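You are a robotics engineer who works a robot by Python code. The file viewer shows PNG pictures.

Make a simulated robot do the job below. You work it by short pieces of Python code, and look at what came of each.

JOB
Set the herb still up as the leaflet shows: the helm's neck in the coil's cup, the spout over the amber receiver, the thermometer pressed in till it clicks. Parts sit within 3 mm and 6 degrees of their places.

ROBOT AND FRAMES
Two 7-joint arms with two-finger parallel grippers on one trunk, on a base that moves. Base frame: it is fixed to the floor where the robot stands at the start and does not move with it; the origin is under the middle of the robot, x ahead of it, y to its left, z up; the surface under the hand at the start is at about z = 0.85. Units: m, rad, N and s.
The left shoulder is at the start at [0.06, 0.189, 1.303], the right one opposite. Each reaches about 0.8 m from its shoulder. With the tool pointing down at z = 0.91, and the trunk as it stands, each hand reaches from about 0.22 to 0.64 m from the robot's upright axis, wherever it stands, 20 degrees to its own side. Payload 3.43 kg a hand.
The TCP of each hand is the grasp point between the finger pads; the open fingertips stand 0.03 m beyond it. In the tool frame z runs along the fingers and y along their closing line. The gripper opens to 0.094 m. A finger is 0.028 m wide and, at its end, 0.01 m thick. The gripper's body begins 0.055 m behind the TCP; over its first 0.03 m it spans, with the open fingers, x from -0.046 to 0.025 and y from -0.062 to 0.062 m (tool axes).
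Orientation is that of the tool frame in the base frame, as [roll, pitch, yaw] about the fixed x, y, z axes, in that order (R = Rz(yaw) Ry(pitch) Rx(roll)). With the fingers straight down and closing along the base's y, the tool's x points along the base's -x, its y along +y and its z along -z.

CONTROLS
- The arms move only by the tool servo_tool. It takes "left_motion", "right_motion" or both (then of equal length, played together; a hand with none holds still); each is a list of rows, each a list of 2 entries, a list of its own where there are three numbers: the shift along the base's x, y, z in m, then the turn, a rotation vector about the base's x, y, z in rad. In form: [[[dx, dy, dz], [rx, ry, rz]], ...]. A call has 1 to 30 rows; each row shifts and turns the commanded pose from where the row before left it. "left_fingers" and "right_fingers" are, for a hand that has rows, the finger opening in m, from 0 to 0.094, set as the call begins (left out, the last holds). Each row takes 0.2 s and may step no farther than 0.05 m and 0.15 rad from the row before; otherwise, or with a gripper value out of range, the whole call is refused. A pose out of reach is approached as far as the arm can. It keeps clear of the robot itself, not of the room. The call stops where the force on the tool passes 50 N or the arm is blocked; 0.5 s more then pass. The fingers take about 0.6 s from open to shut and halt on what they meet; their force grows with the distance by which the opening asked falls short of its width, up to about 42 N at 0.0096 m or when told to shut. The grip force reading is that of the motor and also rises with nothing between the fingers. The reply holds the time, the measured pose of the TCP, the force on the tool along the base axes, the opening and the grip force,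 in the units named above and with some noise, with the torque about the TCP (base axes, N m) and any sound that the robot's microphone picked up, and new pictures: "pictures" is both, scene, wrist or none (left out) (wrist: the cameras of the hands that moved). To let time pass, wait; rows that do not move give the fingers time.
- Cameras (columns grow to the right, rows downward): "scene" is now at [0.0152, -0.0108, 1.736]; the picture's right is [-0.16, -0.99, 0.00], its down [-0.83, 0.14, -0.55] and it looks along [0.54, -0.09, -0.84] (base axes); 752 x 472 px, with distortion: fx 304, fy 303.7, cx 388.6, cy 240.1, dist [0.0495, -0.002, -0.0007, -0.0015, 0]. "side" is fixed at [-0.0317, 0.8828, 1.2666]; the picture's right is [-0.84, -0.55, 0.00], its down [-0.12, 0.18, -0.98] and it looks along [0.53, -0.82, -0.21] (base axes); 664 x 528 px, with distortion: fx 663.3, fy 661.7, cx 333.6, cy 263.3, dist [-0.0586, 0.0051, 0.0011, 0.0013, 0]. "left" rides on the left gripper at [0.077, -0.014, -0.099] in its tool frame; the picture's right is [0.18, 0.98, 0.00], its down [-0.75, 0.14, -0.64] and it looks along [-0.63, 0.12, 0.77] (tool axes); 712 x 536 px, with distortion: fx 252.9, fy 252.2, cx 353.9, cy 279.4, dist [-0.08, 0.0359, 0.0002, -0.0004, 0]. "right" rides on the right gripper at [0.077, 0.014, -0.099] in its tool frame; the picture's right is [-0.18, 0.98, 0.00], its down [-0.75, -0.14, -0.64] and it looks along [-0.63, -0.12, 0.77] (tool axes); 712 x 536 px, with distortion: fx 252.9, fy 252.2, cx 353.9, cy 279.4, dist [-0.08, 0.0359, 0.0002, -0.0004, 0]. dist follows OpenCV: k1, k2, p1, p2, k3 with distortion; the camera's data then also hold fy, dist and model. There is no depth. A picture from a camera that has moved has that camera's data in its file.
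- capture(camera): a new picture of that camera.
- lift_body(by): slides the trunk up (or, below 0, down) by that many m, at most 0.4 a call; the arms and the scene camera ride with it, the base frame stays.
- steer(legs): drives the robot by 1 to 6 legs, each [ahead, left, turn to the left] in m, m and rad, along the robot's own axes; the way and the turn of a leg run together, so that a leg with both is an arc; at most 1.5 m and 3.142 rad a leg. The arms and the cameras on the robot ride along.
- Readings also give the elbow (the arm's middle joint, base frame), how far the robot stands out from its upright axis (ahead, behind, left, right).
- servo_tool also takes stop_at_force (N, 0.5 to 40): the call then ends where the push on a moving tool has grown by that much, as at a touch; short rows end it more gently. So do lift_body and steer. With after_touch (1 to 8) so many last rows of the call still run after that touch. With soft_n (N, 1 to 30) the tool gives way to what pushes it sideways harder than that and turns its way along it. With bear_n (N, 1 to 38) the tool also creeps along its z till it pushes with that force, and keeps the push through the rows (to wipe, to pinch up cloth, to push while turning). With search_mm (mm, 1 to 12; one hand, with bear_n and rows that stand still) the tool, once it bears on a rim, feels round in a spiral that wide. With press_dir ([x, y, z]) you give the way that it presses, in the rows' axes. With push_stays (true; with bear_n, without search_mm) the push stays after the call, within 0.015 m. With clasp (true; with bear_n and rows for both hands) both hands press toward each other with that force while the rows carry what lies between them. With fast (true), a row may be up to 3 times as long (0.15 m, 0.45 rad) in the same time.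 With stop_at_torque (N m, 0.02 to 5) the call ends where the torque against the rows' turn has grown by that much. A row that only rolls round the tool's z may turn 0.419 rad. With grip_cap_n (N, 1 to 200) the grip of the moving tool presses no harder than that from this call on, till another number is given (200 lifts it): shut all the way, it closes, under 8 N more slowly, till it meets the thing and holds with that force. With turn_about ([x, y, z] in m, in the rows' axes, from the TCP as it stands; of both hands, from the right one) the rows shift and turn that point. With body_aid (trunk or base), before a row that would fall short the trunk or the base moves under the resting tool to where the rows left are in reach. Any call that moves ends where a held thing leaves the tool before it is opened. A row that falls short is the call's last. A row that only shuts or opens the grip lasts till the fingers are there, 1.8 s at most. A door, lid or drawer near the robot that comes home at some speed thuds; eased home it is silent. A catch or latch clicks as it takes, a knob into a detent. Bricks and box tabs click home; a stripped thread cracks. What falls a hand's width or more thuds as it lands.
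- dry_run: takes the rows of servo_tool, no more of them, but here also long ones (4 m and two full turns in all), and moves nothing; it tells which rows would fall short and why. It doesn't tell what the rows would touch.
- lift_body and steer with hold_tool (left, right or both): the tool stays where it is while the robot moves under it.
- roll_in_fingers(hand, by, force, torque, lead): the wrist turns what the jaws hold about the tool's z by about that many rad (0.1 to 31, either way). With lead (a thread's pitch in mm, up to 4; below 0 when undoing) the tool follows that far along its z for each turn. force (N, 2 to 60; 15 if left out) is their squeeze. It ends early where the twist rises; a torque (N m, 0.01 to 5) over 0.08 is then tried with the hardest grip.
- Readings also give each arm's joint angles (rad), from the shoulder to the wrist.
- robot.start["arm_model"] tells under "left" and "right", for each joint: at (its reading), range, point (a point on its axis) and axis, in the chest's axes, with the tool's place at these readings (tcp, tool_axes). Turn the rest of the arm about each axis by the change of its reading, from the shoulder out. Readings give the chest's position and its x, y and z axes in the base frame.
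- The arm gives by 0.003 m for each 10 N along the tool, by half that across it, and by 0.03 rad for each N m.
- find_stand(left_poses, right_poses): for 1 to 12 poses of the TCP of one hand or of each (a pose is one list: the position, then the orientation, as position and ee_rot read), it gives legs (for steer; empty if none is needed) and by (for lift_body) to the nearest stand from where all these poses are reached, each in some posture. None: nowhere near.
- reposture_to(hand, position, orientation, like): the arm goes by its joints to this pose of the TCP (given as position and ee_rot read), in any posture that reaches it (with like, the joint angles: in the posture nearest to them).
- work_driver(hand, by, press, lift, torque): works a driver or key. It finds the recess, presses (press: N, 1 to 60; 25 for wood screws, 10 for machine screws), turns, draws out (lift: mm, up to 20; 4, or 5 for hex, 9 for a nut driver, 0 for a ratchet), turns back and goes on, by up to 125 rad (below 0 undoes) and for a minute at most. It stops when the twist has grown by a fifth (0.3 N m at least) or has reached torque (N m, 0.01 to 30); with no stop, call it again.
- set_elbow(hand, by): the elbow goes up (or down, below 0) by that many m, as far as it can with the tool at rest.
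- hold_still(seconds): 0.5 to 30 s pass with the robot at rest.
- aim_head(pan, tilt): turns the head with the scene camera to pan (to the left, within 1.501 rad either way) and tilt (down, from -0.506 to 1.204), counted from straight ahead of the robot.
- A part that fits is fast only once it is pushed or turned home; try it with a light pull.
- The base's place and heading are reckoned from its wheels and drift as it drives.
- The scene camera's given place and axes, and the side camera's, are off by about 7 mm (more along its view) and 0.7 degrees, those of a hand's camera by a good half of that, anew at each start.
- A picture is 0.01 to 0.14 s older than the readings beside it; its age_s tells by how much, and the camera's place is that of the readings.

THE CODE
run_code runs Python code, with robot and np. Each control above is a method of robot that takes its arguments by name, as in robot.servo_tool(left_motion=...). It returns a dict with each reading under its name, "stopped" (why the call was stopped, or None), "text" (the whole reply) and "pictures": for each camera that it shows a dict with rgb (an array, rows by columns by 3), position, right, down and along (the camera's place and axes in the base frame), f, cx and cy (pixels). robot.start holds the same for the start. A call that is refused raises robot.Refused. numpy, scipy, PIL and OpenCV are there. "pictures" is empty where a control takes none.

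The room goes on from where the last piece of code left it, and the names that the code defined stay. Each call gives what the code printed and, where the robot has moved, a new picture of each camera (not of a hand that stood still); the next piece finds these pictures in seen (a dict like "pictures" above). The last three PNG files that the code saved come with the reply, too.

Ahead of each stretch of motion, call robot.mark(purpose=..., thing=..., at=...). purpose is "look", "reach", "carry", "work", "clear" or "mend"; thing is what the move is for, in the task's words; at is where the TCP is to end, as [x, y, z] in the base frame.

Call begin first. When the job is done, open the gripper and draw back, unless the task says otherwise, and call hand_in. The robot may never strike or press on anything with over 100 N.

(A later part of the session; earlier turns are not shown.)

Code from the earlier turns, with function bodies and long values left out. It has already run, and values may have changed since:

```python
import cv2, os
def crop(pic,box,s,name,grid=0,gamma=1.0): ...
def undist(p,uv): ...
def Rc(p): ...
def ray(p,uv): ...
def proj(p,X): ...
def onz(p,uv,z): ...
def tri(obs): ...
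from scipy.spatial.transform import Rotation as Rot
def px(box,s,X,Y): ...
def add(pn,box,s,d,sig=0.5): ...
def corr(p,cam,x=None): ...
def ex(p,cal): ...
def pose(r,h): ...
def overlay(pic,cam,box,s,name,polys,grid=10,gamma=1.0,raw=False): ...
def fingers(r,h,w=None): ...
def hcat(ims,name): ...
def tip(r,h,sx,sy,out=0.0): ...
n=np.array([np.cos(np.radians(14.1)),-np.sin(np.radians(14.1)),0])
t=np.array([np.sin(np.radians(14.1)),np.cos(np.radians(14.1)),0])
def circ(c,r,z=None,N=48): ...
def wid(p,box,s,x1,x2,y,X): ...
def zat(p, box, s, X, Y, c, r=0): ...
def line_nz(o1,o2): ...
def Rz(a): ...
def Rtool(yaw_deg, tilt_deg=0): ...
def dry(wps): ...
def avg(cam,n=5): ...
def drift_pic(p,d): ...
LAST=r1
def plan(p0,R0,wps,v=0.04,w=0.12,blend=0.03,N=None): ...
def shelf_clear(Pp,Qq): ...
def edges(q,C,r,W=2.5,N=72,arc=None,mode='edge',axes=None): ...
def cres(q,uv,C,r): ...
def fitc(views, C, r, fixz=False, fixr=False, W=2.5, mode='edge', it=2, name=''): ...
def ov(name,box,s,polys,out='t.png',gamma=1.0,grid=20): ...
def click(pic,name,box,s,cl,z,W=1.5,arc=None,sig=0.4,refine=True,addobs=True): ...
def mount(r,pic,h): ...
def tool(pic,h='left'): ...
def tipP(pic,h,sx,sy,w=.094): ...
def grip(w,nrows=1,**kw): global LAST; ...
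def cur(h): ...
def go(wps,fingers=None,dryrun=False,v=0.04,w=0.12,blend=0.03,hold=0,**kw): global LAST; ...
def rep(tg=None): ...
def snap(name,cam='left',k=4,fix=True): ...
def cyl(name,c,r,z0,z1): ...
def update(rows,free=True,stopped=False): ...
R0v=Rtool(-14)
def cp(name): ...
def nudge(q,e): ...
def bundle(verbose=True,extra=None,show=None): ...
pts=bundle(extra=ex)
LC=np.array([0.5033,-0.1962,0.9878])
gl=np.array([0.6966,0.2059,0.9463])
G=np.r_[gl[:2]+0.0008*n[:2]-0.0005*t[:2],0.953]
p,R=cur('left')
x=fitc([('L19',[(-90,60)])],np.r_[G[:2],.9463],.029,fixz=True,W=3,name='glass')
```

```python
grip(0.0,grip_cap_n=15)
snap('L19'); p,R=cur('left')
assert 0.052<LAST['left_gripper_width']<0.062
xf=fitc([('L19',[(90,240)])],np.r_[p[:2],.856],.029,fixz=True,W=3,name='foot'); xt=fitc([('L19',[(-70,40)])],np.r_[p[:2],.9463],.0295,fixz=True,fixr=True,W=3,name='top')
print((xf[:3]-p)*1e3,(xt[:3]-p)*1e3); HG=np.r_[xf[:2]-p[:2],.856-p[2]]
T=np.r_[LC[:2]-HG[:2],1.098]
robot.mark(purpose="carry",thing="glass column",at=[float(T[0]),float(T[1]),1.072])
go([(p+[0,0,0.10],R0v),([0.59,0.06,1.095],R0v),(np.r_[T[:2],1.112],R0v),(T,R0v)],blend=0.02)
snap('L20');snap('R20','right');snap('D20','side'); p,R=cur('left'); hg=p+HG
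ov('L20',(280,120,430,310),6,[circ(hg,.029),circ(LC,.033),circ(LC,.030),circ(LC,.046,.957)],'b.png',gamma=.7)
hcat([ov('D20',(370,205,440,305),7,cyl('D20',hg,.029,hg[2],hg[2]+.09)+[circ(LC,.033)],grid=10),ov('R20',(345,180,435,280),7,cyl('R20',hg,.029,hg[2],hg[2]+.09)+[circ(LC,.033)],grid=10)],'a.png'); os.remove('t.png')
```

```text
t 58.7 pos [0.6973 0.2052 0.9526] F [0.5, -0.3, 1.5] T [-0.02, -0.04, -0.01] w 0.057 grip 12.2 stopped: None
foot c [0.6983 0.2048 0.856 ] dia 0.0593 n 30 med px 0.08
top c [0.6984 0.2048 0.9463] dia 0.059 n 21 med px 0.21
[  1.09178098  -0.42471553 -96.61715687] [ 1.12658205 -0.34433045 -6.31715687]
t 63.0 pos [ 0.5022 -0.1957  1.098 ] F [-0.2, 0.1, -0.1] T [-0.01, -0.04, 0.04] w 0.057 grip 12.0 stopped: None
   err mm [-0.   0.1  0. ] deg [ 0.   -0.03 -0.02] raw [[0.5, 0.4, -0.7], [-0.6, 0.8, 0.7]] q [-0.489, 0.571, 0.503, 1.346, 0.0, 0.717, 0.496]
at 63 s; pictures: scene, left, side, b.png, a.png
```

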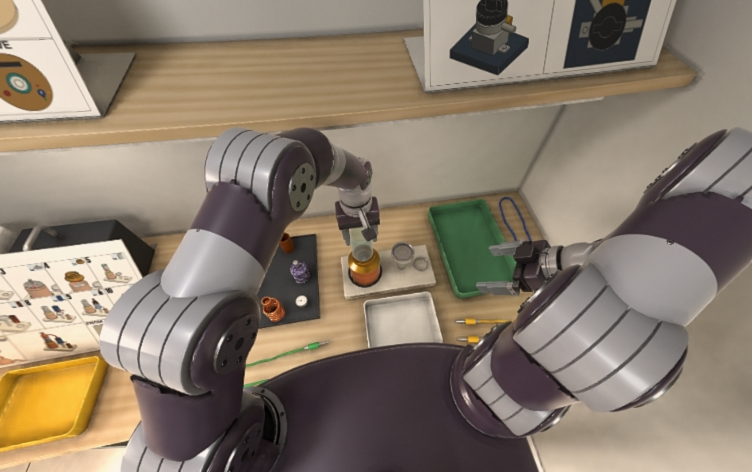

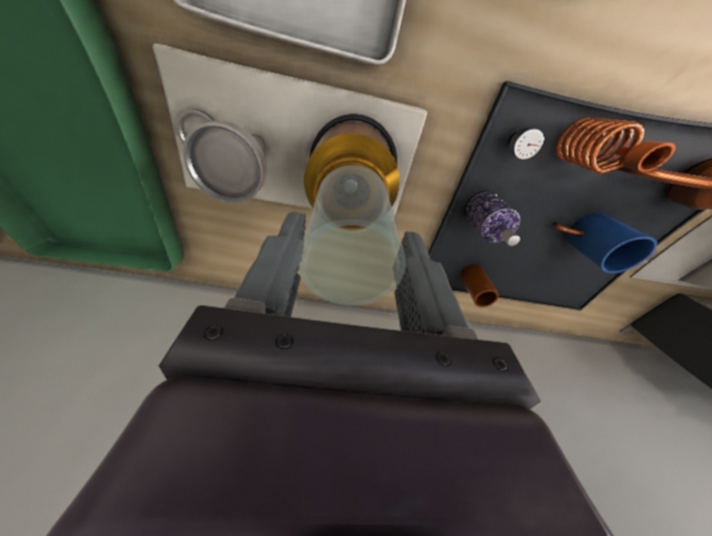

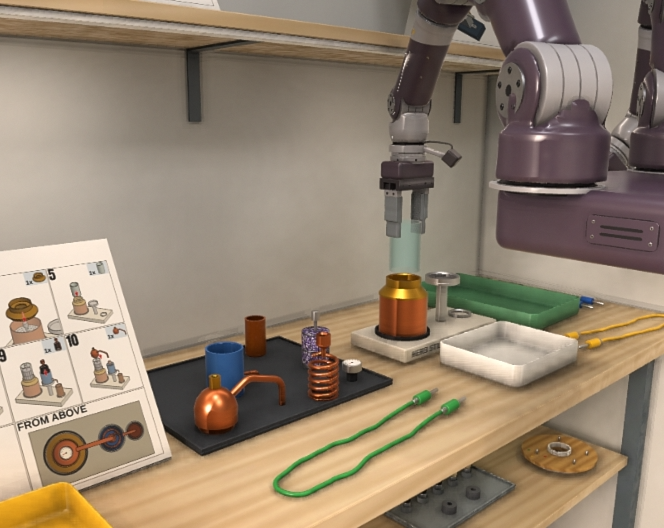

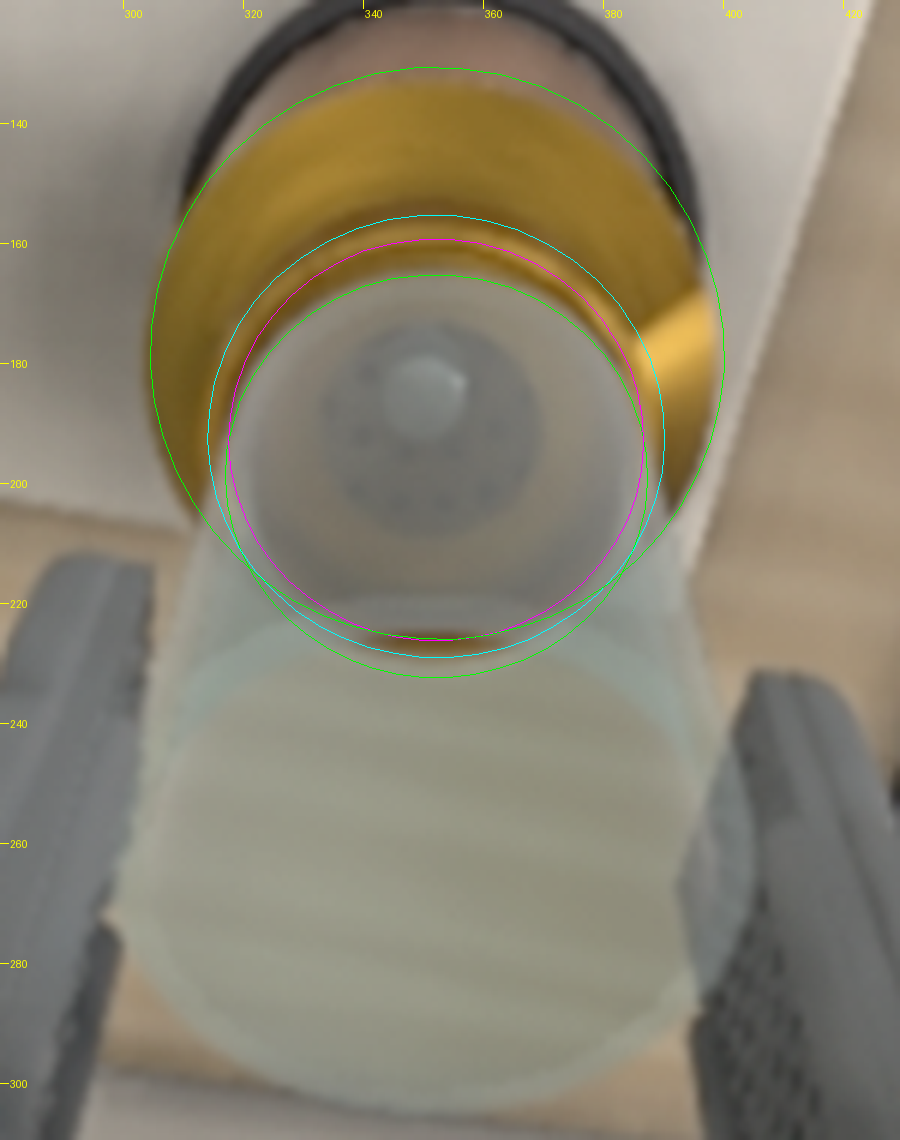

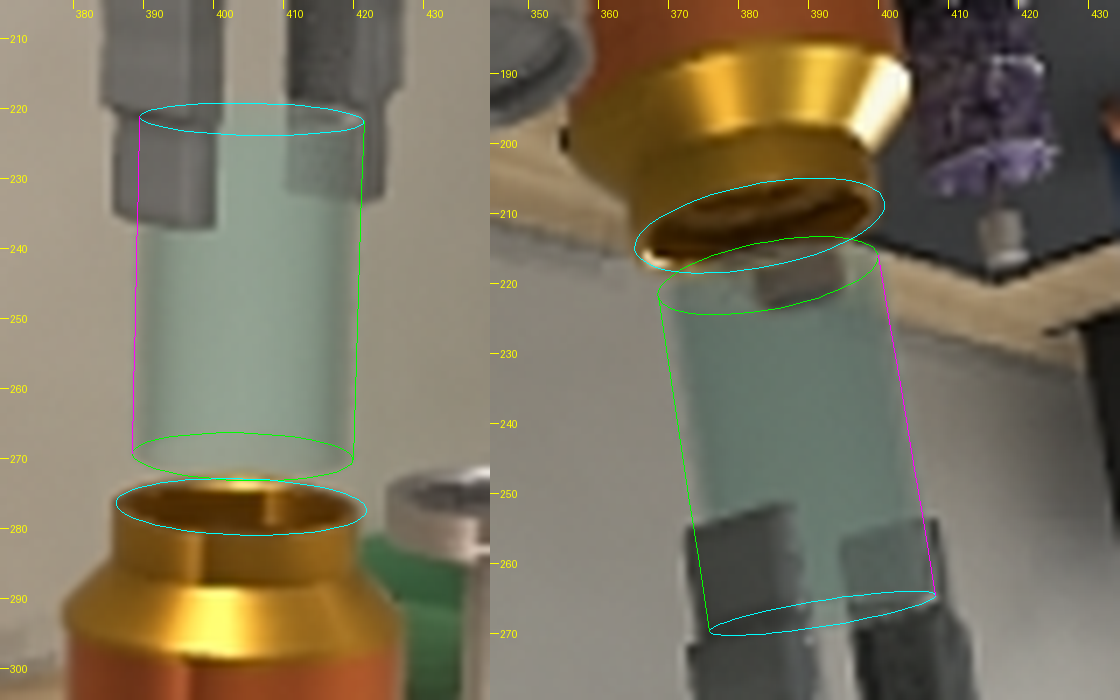

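```python
xs=fitc([('L20',[(70,260)])],np.r_[LC[:2],.957],.0458,fixz=True,W=3,name='skirt')
xc=fitc([('L20',[(110,220)])],LC+0.001*n-0.001*t,.0315,fixz=True,W=1.8,mode='bright',name='collar mid')
xf=fitc([('L20',[(110,220)])],hg,.029,fixz=True,fixr=True,W=1.5,name='foot'); print(hg)
ov('L20',(295,125,410,235),9,[circ(xs[:3],xs[3]),circ(xc[:3],xc[3]),circ(xf[:3],xf[3])],'b.png',gamma=.7)
```

```text
skirt c [ 0.5052 -0.1974  0.957 ] dia 0.0918 n 33 med px 0.11
collar mid c [ 0.5052 -0.1973  0.9878] dia 0.0652 n 20 med px 0.07
foot c [ 0.5025 -0.196   1.0014] dia 0.058 n 22 med px 0.22
[ 0.50328863 -0.19608549  1.00138528]
at 63 s; pictures: b.png
```

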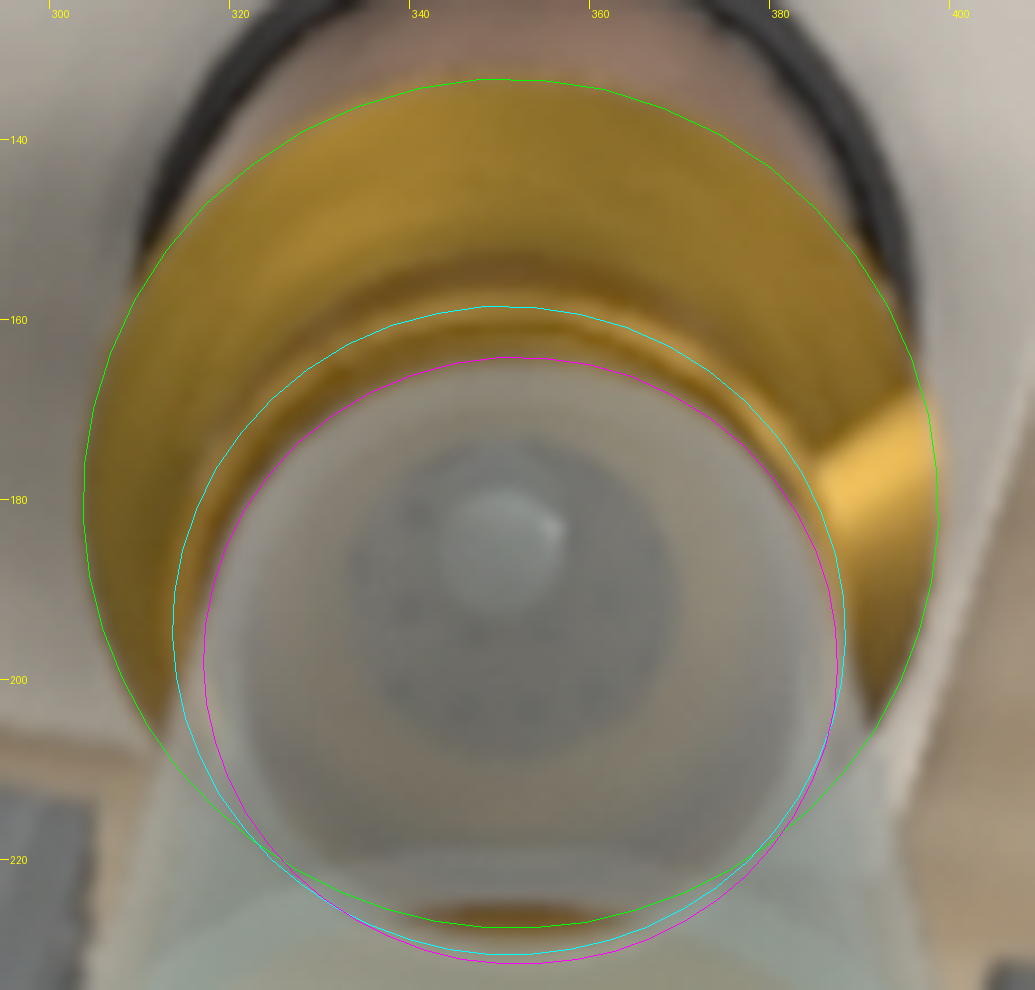

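```python
p,R=cur('left'); T=p+[0.0017,-0.0012,0]
go([(np.r_[T[:2],1.092],R0v),(np.r_[T[:2],1.066],R0v)],v=0.0035,blend=0.003,stop_at_force=3)
snap('L21');snap('R21','right');snap('D21','side'); p,R=cur('left'); hg=p+HG; print(hg)
ov('L21',(280,120,430,310),6,[circ(hg,.029)],'b.png',gamma=.7)
hcat([ov('D21',(370,215,440,315),7,cyl('D21',hg,.029,hg[2],hg[2]+.09),grid=10),ov('R21',(345,170,435,270),7,cyl('R21',hg,.029,hg[2],hg[2]+.09),grid=10)],'a.png'); os.remove('t.png')
```

```text
t 65.7 pos [ 0.5037 -0.1972  1.0704] F [-0.1, -0.1, -0.6] T [0.01, 0.01, -0.02] w 0.057 grip 12.2 stopped: stopped in row 11 (left hand): the force on the tool changed by as much as was asked; the commanded pose now lies on the row's line, as far along as the tool got
   err mm [-0.2 -0.3  4.4] deg [-0.01 -0.03 -0.01] raw [[0.3, -0.8, -0.3], [-1.2, -1.1, 0.3]] q [-0.489, 0.632, 0.517, 1.316, 0.0, 0.672, 0.496]
    stopped in row 11 (left hand): the force on the tool changed by as much as was asked; the commanded pose now lies on the row's line, as far along as the tool got
[ 0.50483488 -0.1975938   0.97378054]
at 66 s; pictures: scene, left, side, b.png, a.png
```

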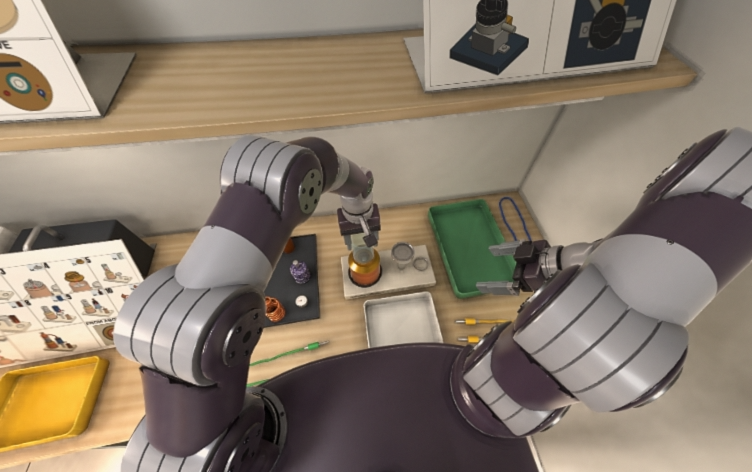

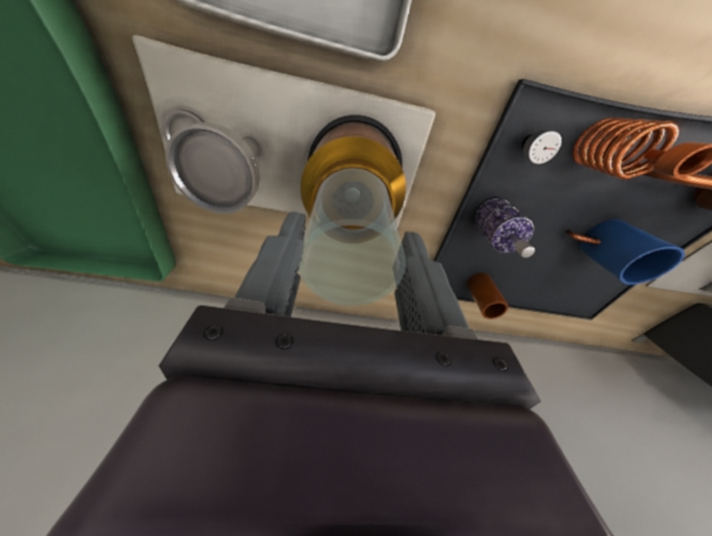

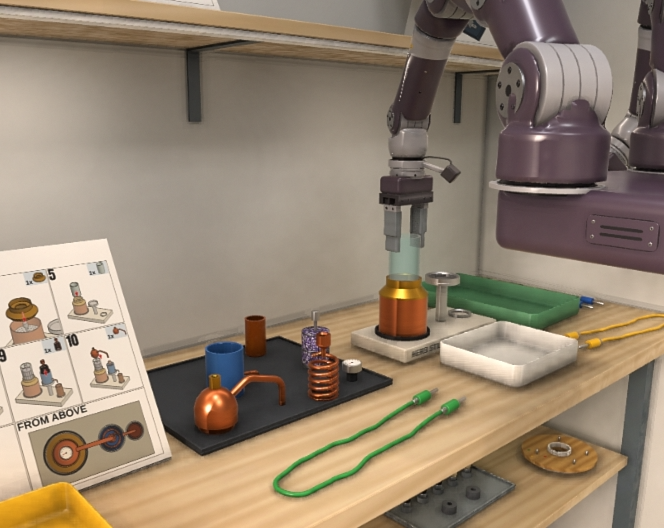

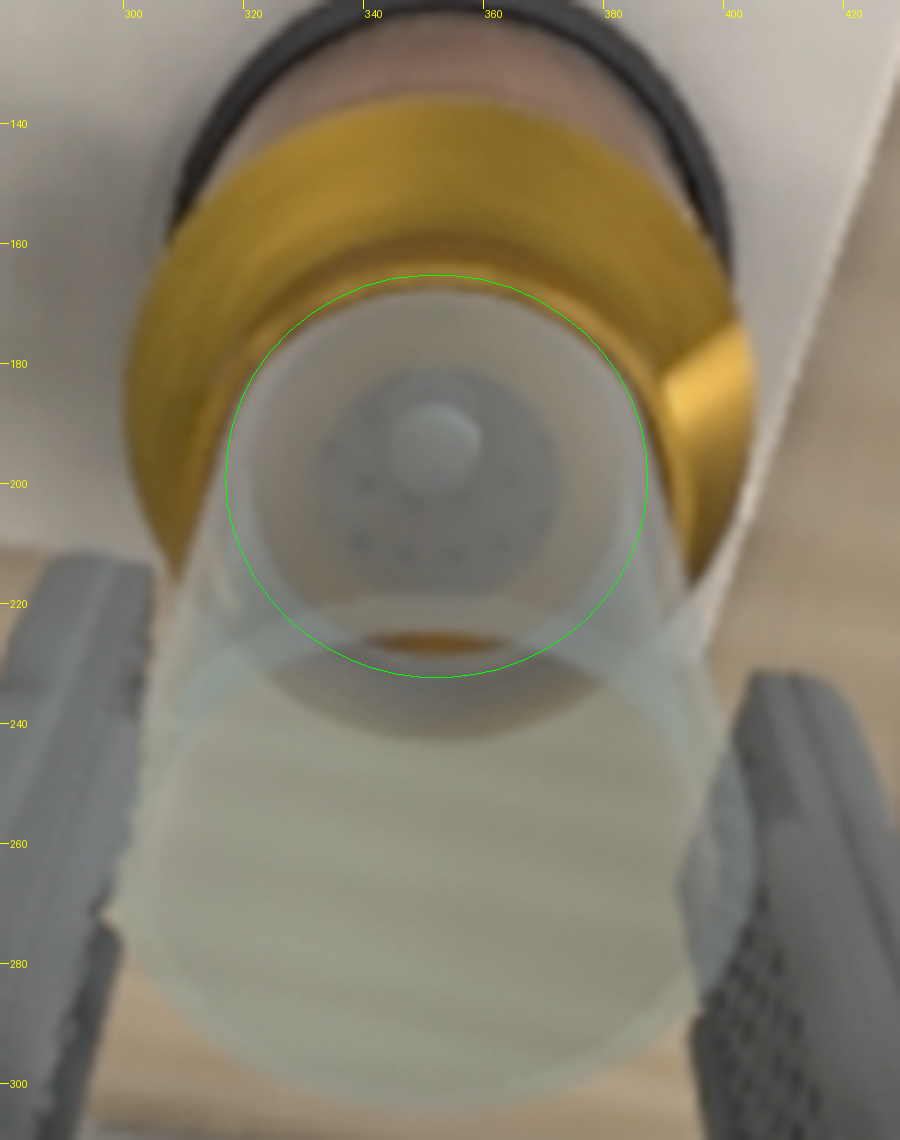

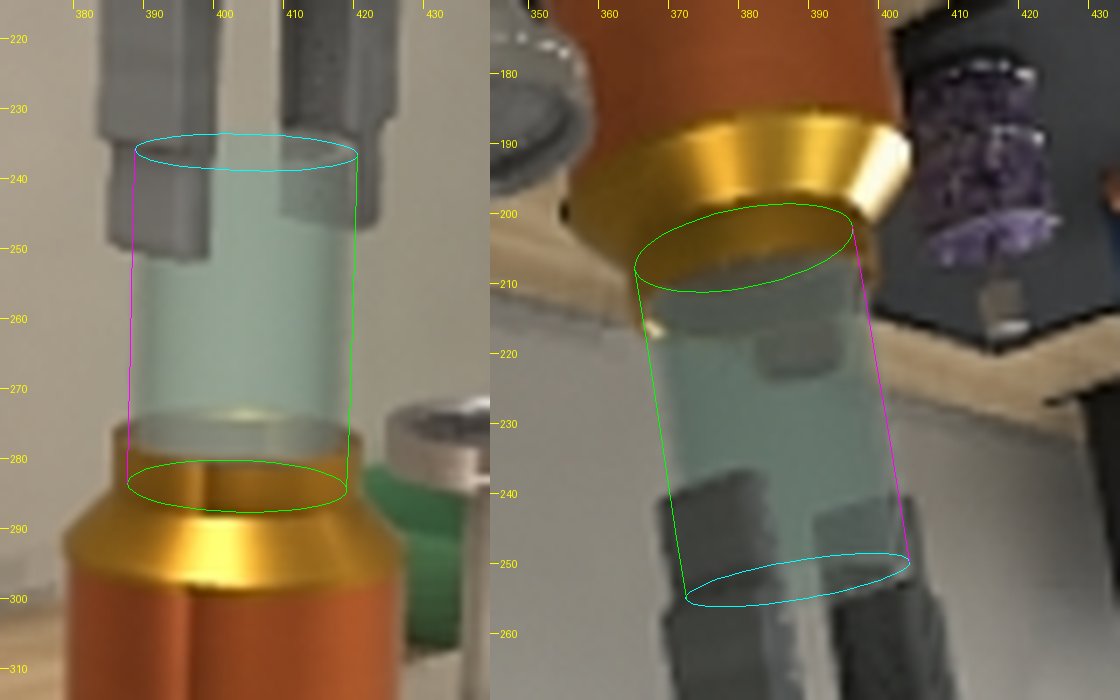

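```python
GC=np.array([0.5043,-0.1970,1.064])
robot.mark(purpose="clear",thing="glass column",at=[0.5037,-0.1972,1.115])
grip(0.07)
bk=pts['basket']; p,R=cur('left'); RT=Rtool(-14,14)
G=np.r_[bk[:2]-0.0043*n[:2],0.974]
robot.mark(purpose="reach",thing="herb basket",at=[float(a) for a in G])
go([(p+[0,0,0.048],R0v),(np.r_[p[:2]+0.115*t[:2]+0.015*n[:2],1.11],Rtool(-14,8)),(np.r_[G[:2],1.025],RT)],blend=0.02)
snap('L22');snap('D22','side');snap('R22','right')
ov('L22',(270,110,440,270),6,[circ(bk,.0068),circ(bk,.024,.922),circ(bk,.024,.856)],'a.png',gamma=.8)
hcat([ov('D22',(370,215,440,315),7,cyl('D22',GC,.029,.974,1.064),grid=10),ov('R22',(345,170,435,270),7,cyl('R22',GC,.029,.974,1.064),grid=10)],'b.png'); os.remove('t.png')
```

```text
t 66.2 pos [ 0.5037 -0.1972  1.0704] F [-0.2, -0.4, -0.6] T [0.02, 0.03, -0.02] w 0.0702 grip 0.0 stopped: None
t 68.5 pos [ 0.574  -0.0132  1.0252] F [0.1, -0.2, -0.1] T [0.01, 0.01, 0.01] w 0.0702 grip 0.1 stopped: None
   err mm [ 0.  -0.1  0.2] deg [-0.05  0.08 -0.07] raw [[0.8, 0.3, -0.0], [-0.7, -0.9, 1.9]] q [-0.044, 0.511, 0.717, 1.534, -0.04, 0.138, 0.086]
at 68 s; pictures: scene, left, side, a.png, b.png
```

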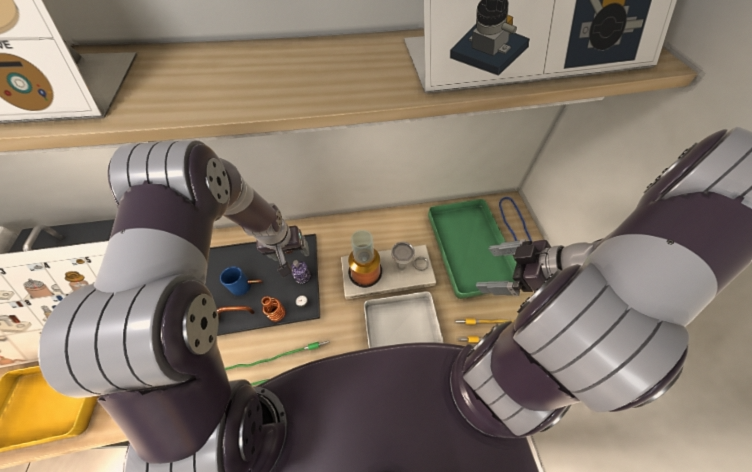

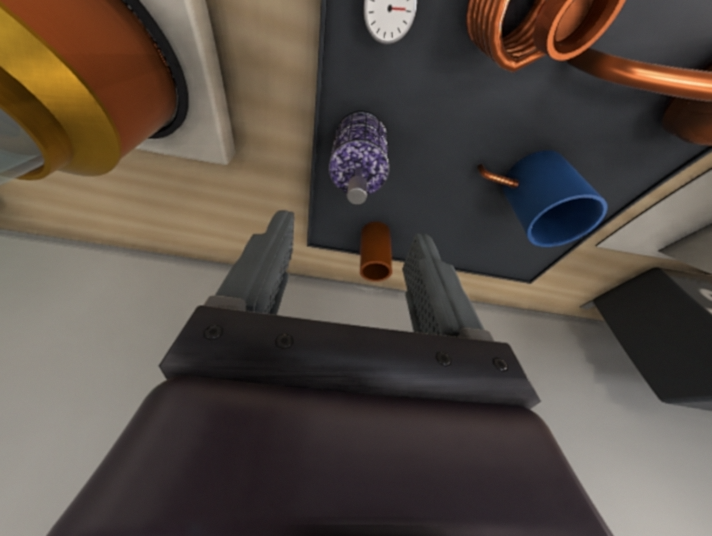

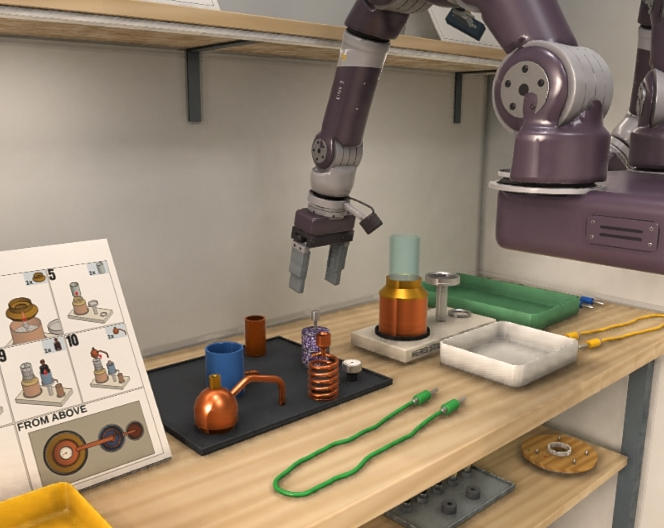

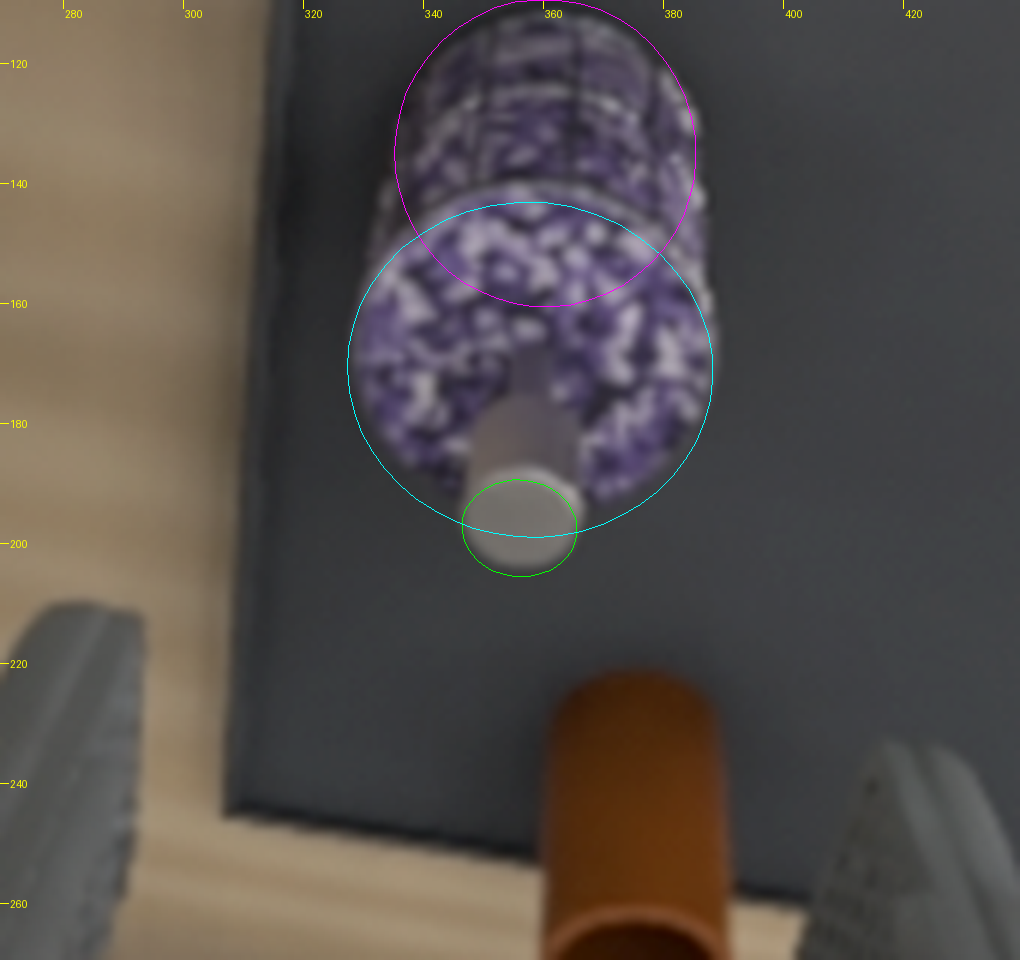

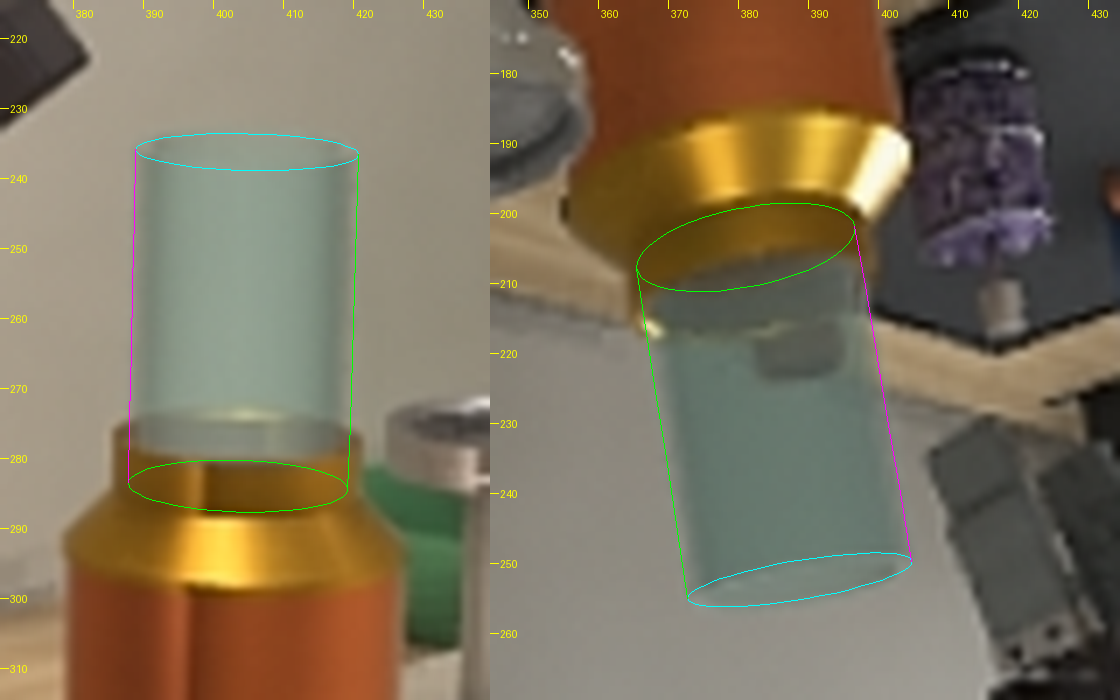

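```python
xk=click('L22','basket',(270,110),6,[(464,520),(523,467),(583,517),(523,567)],.9542,W=1.2)
G=np.r_[xk[:2]-0.0043*n[:2],0.974]
go([(G,RT)],fingers=0.034,v=0.014)
snap('L23');snap('D23','side'); p,R=cur('left')
def fing(): 
    p,R=cur('left'); return fingers({'left_position':p,'left_ee_rot':Rot.from_matrix(R).as_euler('xyz'),'left_gripper_width':LAST['left_gripper_width']},'left')
hcat([ov('L23',(300,120,410,280),5,[circ(xk[:3],.0068),circ(xk,.0235,.919),circ(xk,.0235,.856)],gamma=.8),ov('D23',(290,280,345,345),11,[circ(xk[:3],.0068)]+fing(),grid=10)],'a.png'); os.remove('t.png')
```

```text
basket clicks [ 0.5765 -0.0136  0.9542] 0.0139
   refined c [ 0.5764 -0.0138  0.9542] dia 0.014 n 70 med px 0.1
t 70.2 pos [ 0.5723 -0.0124  0.9741] F [-0.7, 0.2, 0.7] T [0.02, 0.02, -0.04] w 0.0457 grip 0.1 stopped: None
   err mm [0.1 0.3 0.1] deg [-0.04  0.02  0.04] raw [[-0.0, 3.1, 0.3], [0.5, -0.4, 0.3]] q [-0.04, 0.632, 0.792, 1.419, -0.147, 0.054, 0.197]
at 70 s; pictures: scene, left, side, a.png
```

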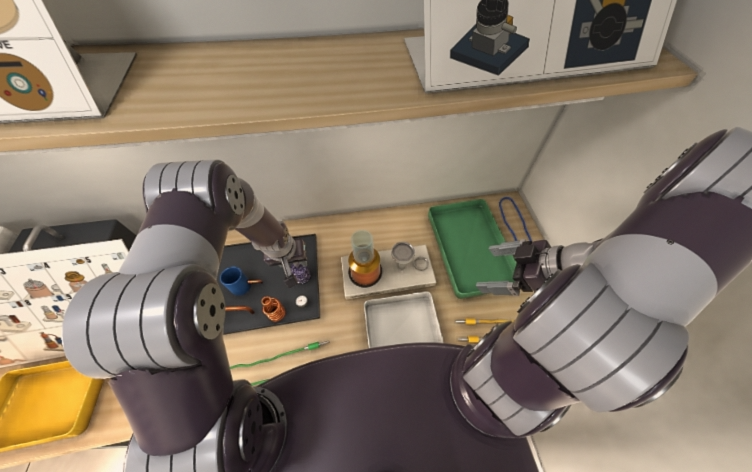

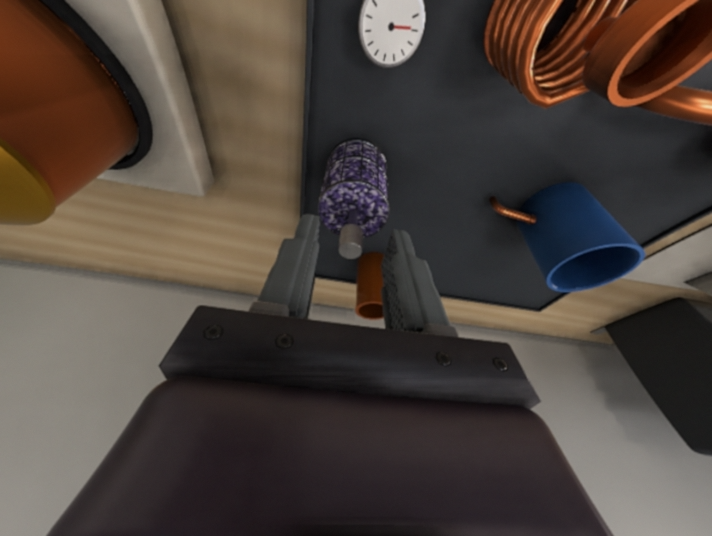

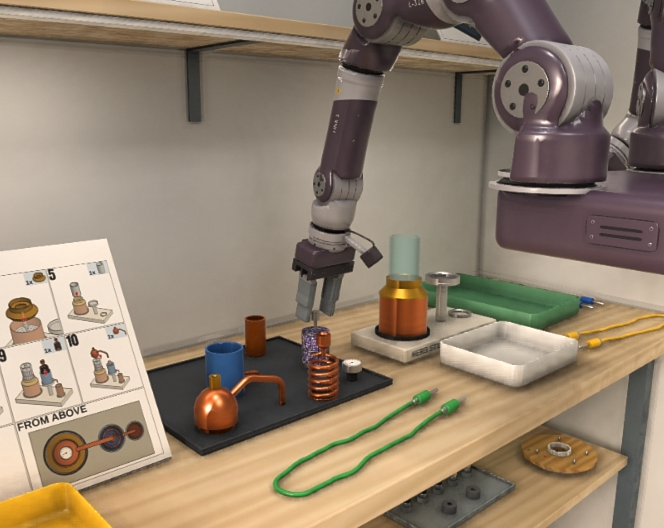

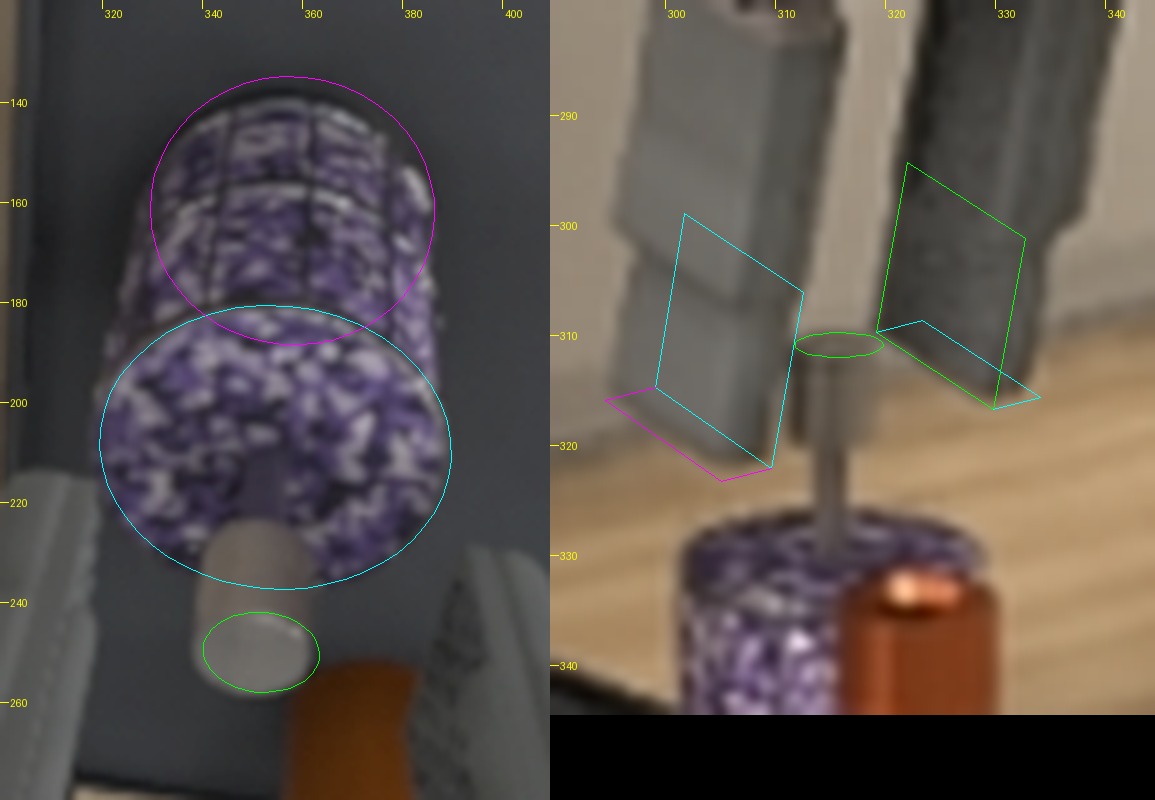

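```python
grip(0.0,grip_cap_n=25)
snap('L23'); p,R=cur('left')
assert 0.009<LAST['left_gripper_width']<0.016
xb=fitc([('L23',[(100,230)])],np.r_[xk[:2],.919],.0237,fixz=True,W=2,name='basket top'); print((xb[:3]-p)*1e3)
HK=np.r_[0.0045*n[:2],.856-p[2]]
T=np.r_[GC[:2]-HK[:2],1.192]
wps=[(p+[0,0,0.05],RT),(np.r_[T[:2]+0.11*t[:2],1.195],RT),(np.r_[T[:2],1.197],RT),(T,RT)]
robot.mark(purpose="carry",thing="herb basket",at=[float(T[0]),float(T[1]),1.092])
print(shelf_clear(*plan(p,R,wps)[1:]))
go(wps,blend=0.025,v=0.035)
snap('L24');snap('R24','right');snap('D24','side'); p,R=cur('left'); hk=p+HK
ov('L24',(290,100,420,280),6,[circ(hk,.0237,hk[2]+.063),circ(GC,.029),circ(GC,.0255),circ(LC,.046,.957)],'b.png',gamma=.7)
hcat([ov('D24',(370,170,440,270),7,cyl('D24',hk,.0237,hk[2],hk[2]+.063)+[circ(GC,.029)],grid=10),ov('R24',(350,220,440,320),7,cyl('R24',hk,.0237,hk[2],hk[2]+.063)+[circ(GC,.029)],grid=10)],'a.png'); os.remove('t.png')
```

```text
t 72.2 pos [ 0.5723 -0.0124  0.9741] F [0.6, -1.3, -0.2] T [0.01, 0.02, 0.0] w 0.0126 grip 24.8 stopped: None
basket top c [ 0.5773 -0.0137  0.919 ] dia 0.0482 n 26 med px 0.18
[  4.94483143  -1.32343957 -55.07656931]
0.030069608188806753
t 74.9 pos [ 0.5001 -0.1958  1.192 ] F [-0.9, 0.1, 0.1] T [-0.01, 0.0, 0.01] w 0.0126 grip 25.2 stopped: None
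   err mm [0.2 0.1 0. ] deg [-0.02 -0.02  0.02] raw [[1.2, 0.7, -0.1], [0.3, 0.0, 0.6]] q [-0.552, 0.257, 0.541, 1.496, -0.215, 0.649, 0.719]
at 75 s; pictures: scene, left, side, b.png, a.png
```

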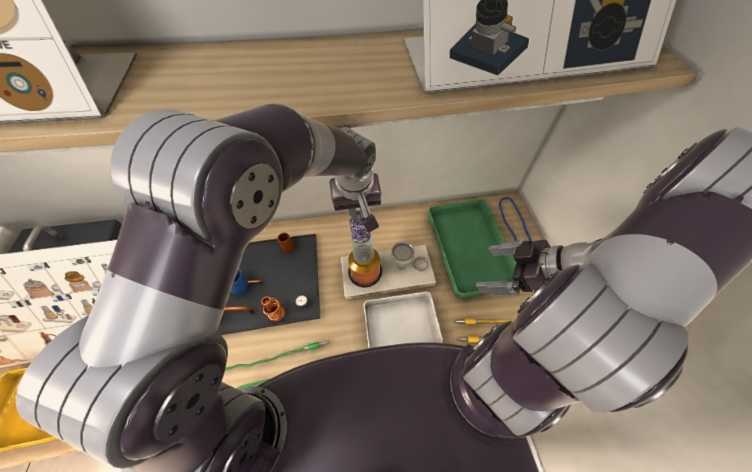

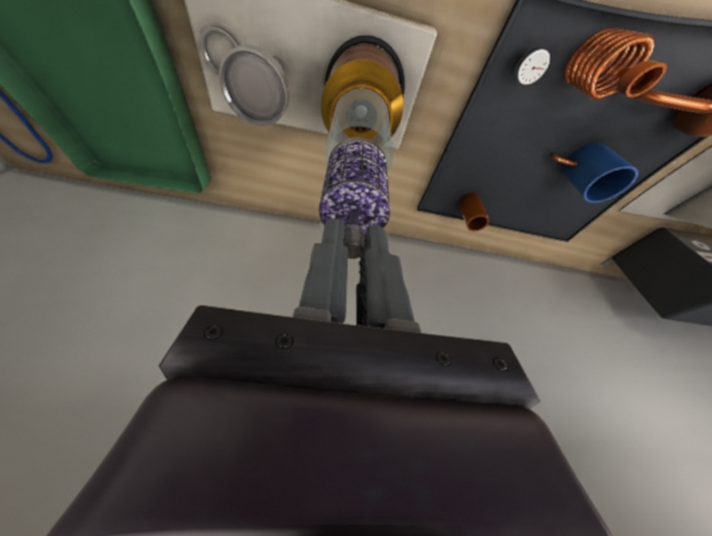

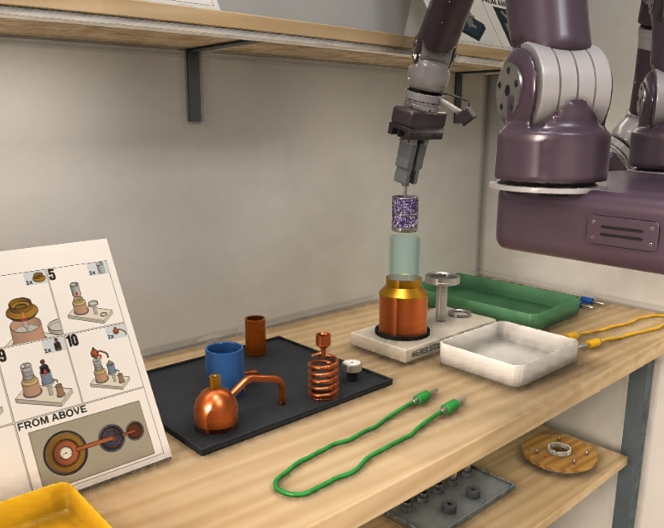

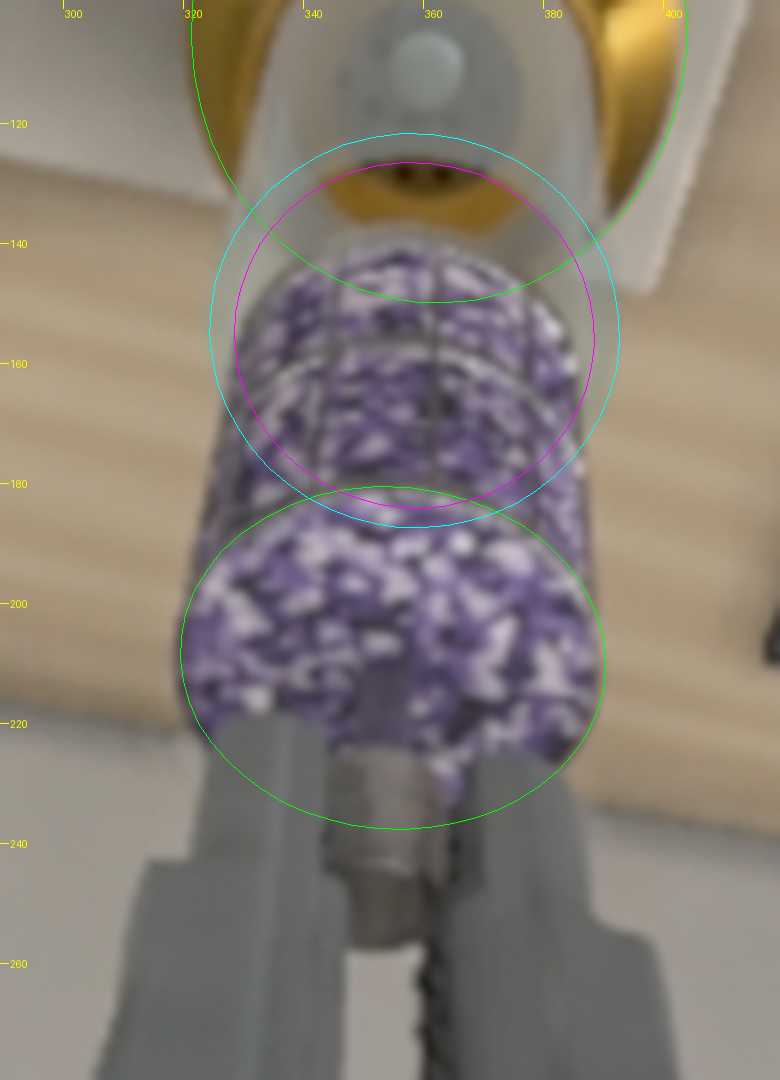

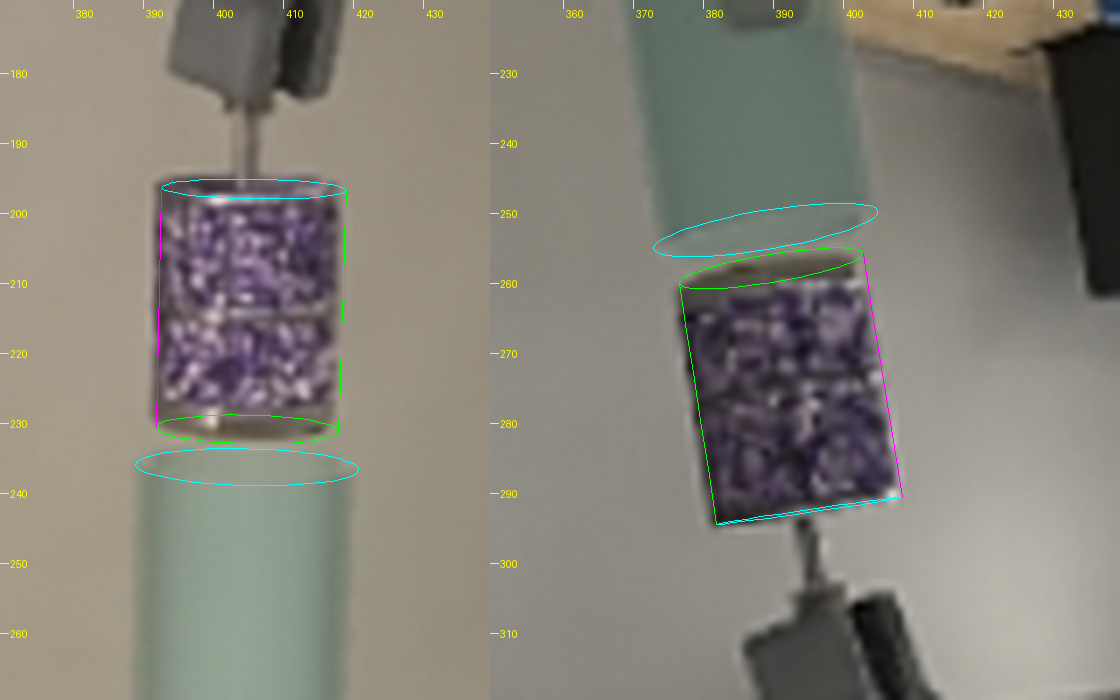

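```python
p,R=cur('left'); T=p+[-0.0003,0,0]
go([(np.r_[T[:2],1.087],RT)],v=0.005,stop_at_force=3)
snap('L25');snap('R25','right');snap('D25','side'); p,R=cur('left'); hk=p+HK; print(hk)
ov('L25',(280,130,430,310),6,[circ(GC,.0255)],'b.png',gamma=.7)
hcat([ov('D25',(370,205,440,305),7,[],grid=10),ov('R25',(345,180,435,280),7,[],grid=10)],'a.png'); os.remove('t.png')
```

```text
t 79.9 pos [ 0.5    -0.1962  1.0939] F [-0.9, 0.0, -1.4] T [0.01, -0.02, -0.02] w 0.0126 grip 25.1 stopped: stopped in row 22 (left hand): the force on the tool changed by as much as was asked; the commanded pose now lies on the row's line, as far along as the tool got
   err mm [ 0.2 -0.3  6.9] deg [-0.01 -0.02  0.  ] raw [[1.1, -0.9, -1.4], [0.3, -1.1, 1.3]] q [-0.553, 0.415, 0.665, 1.449, -0.321, 0.421, 0.843]
    stopped in row 22 (left hand): the force on the tool changed by as much as was asked; the commanded pose now lies on the row's line, as far along as the tool got
[ 0.50440558 -0.19725169  0.97579786]
at 80 s; pictures: scene, left, side, b.png, a.png
```

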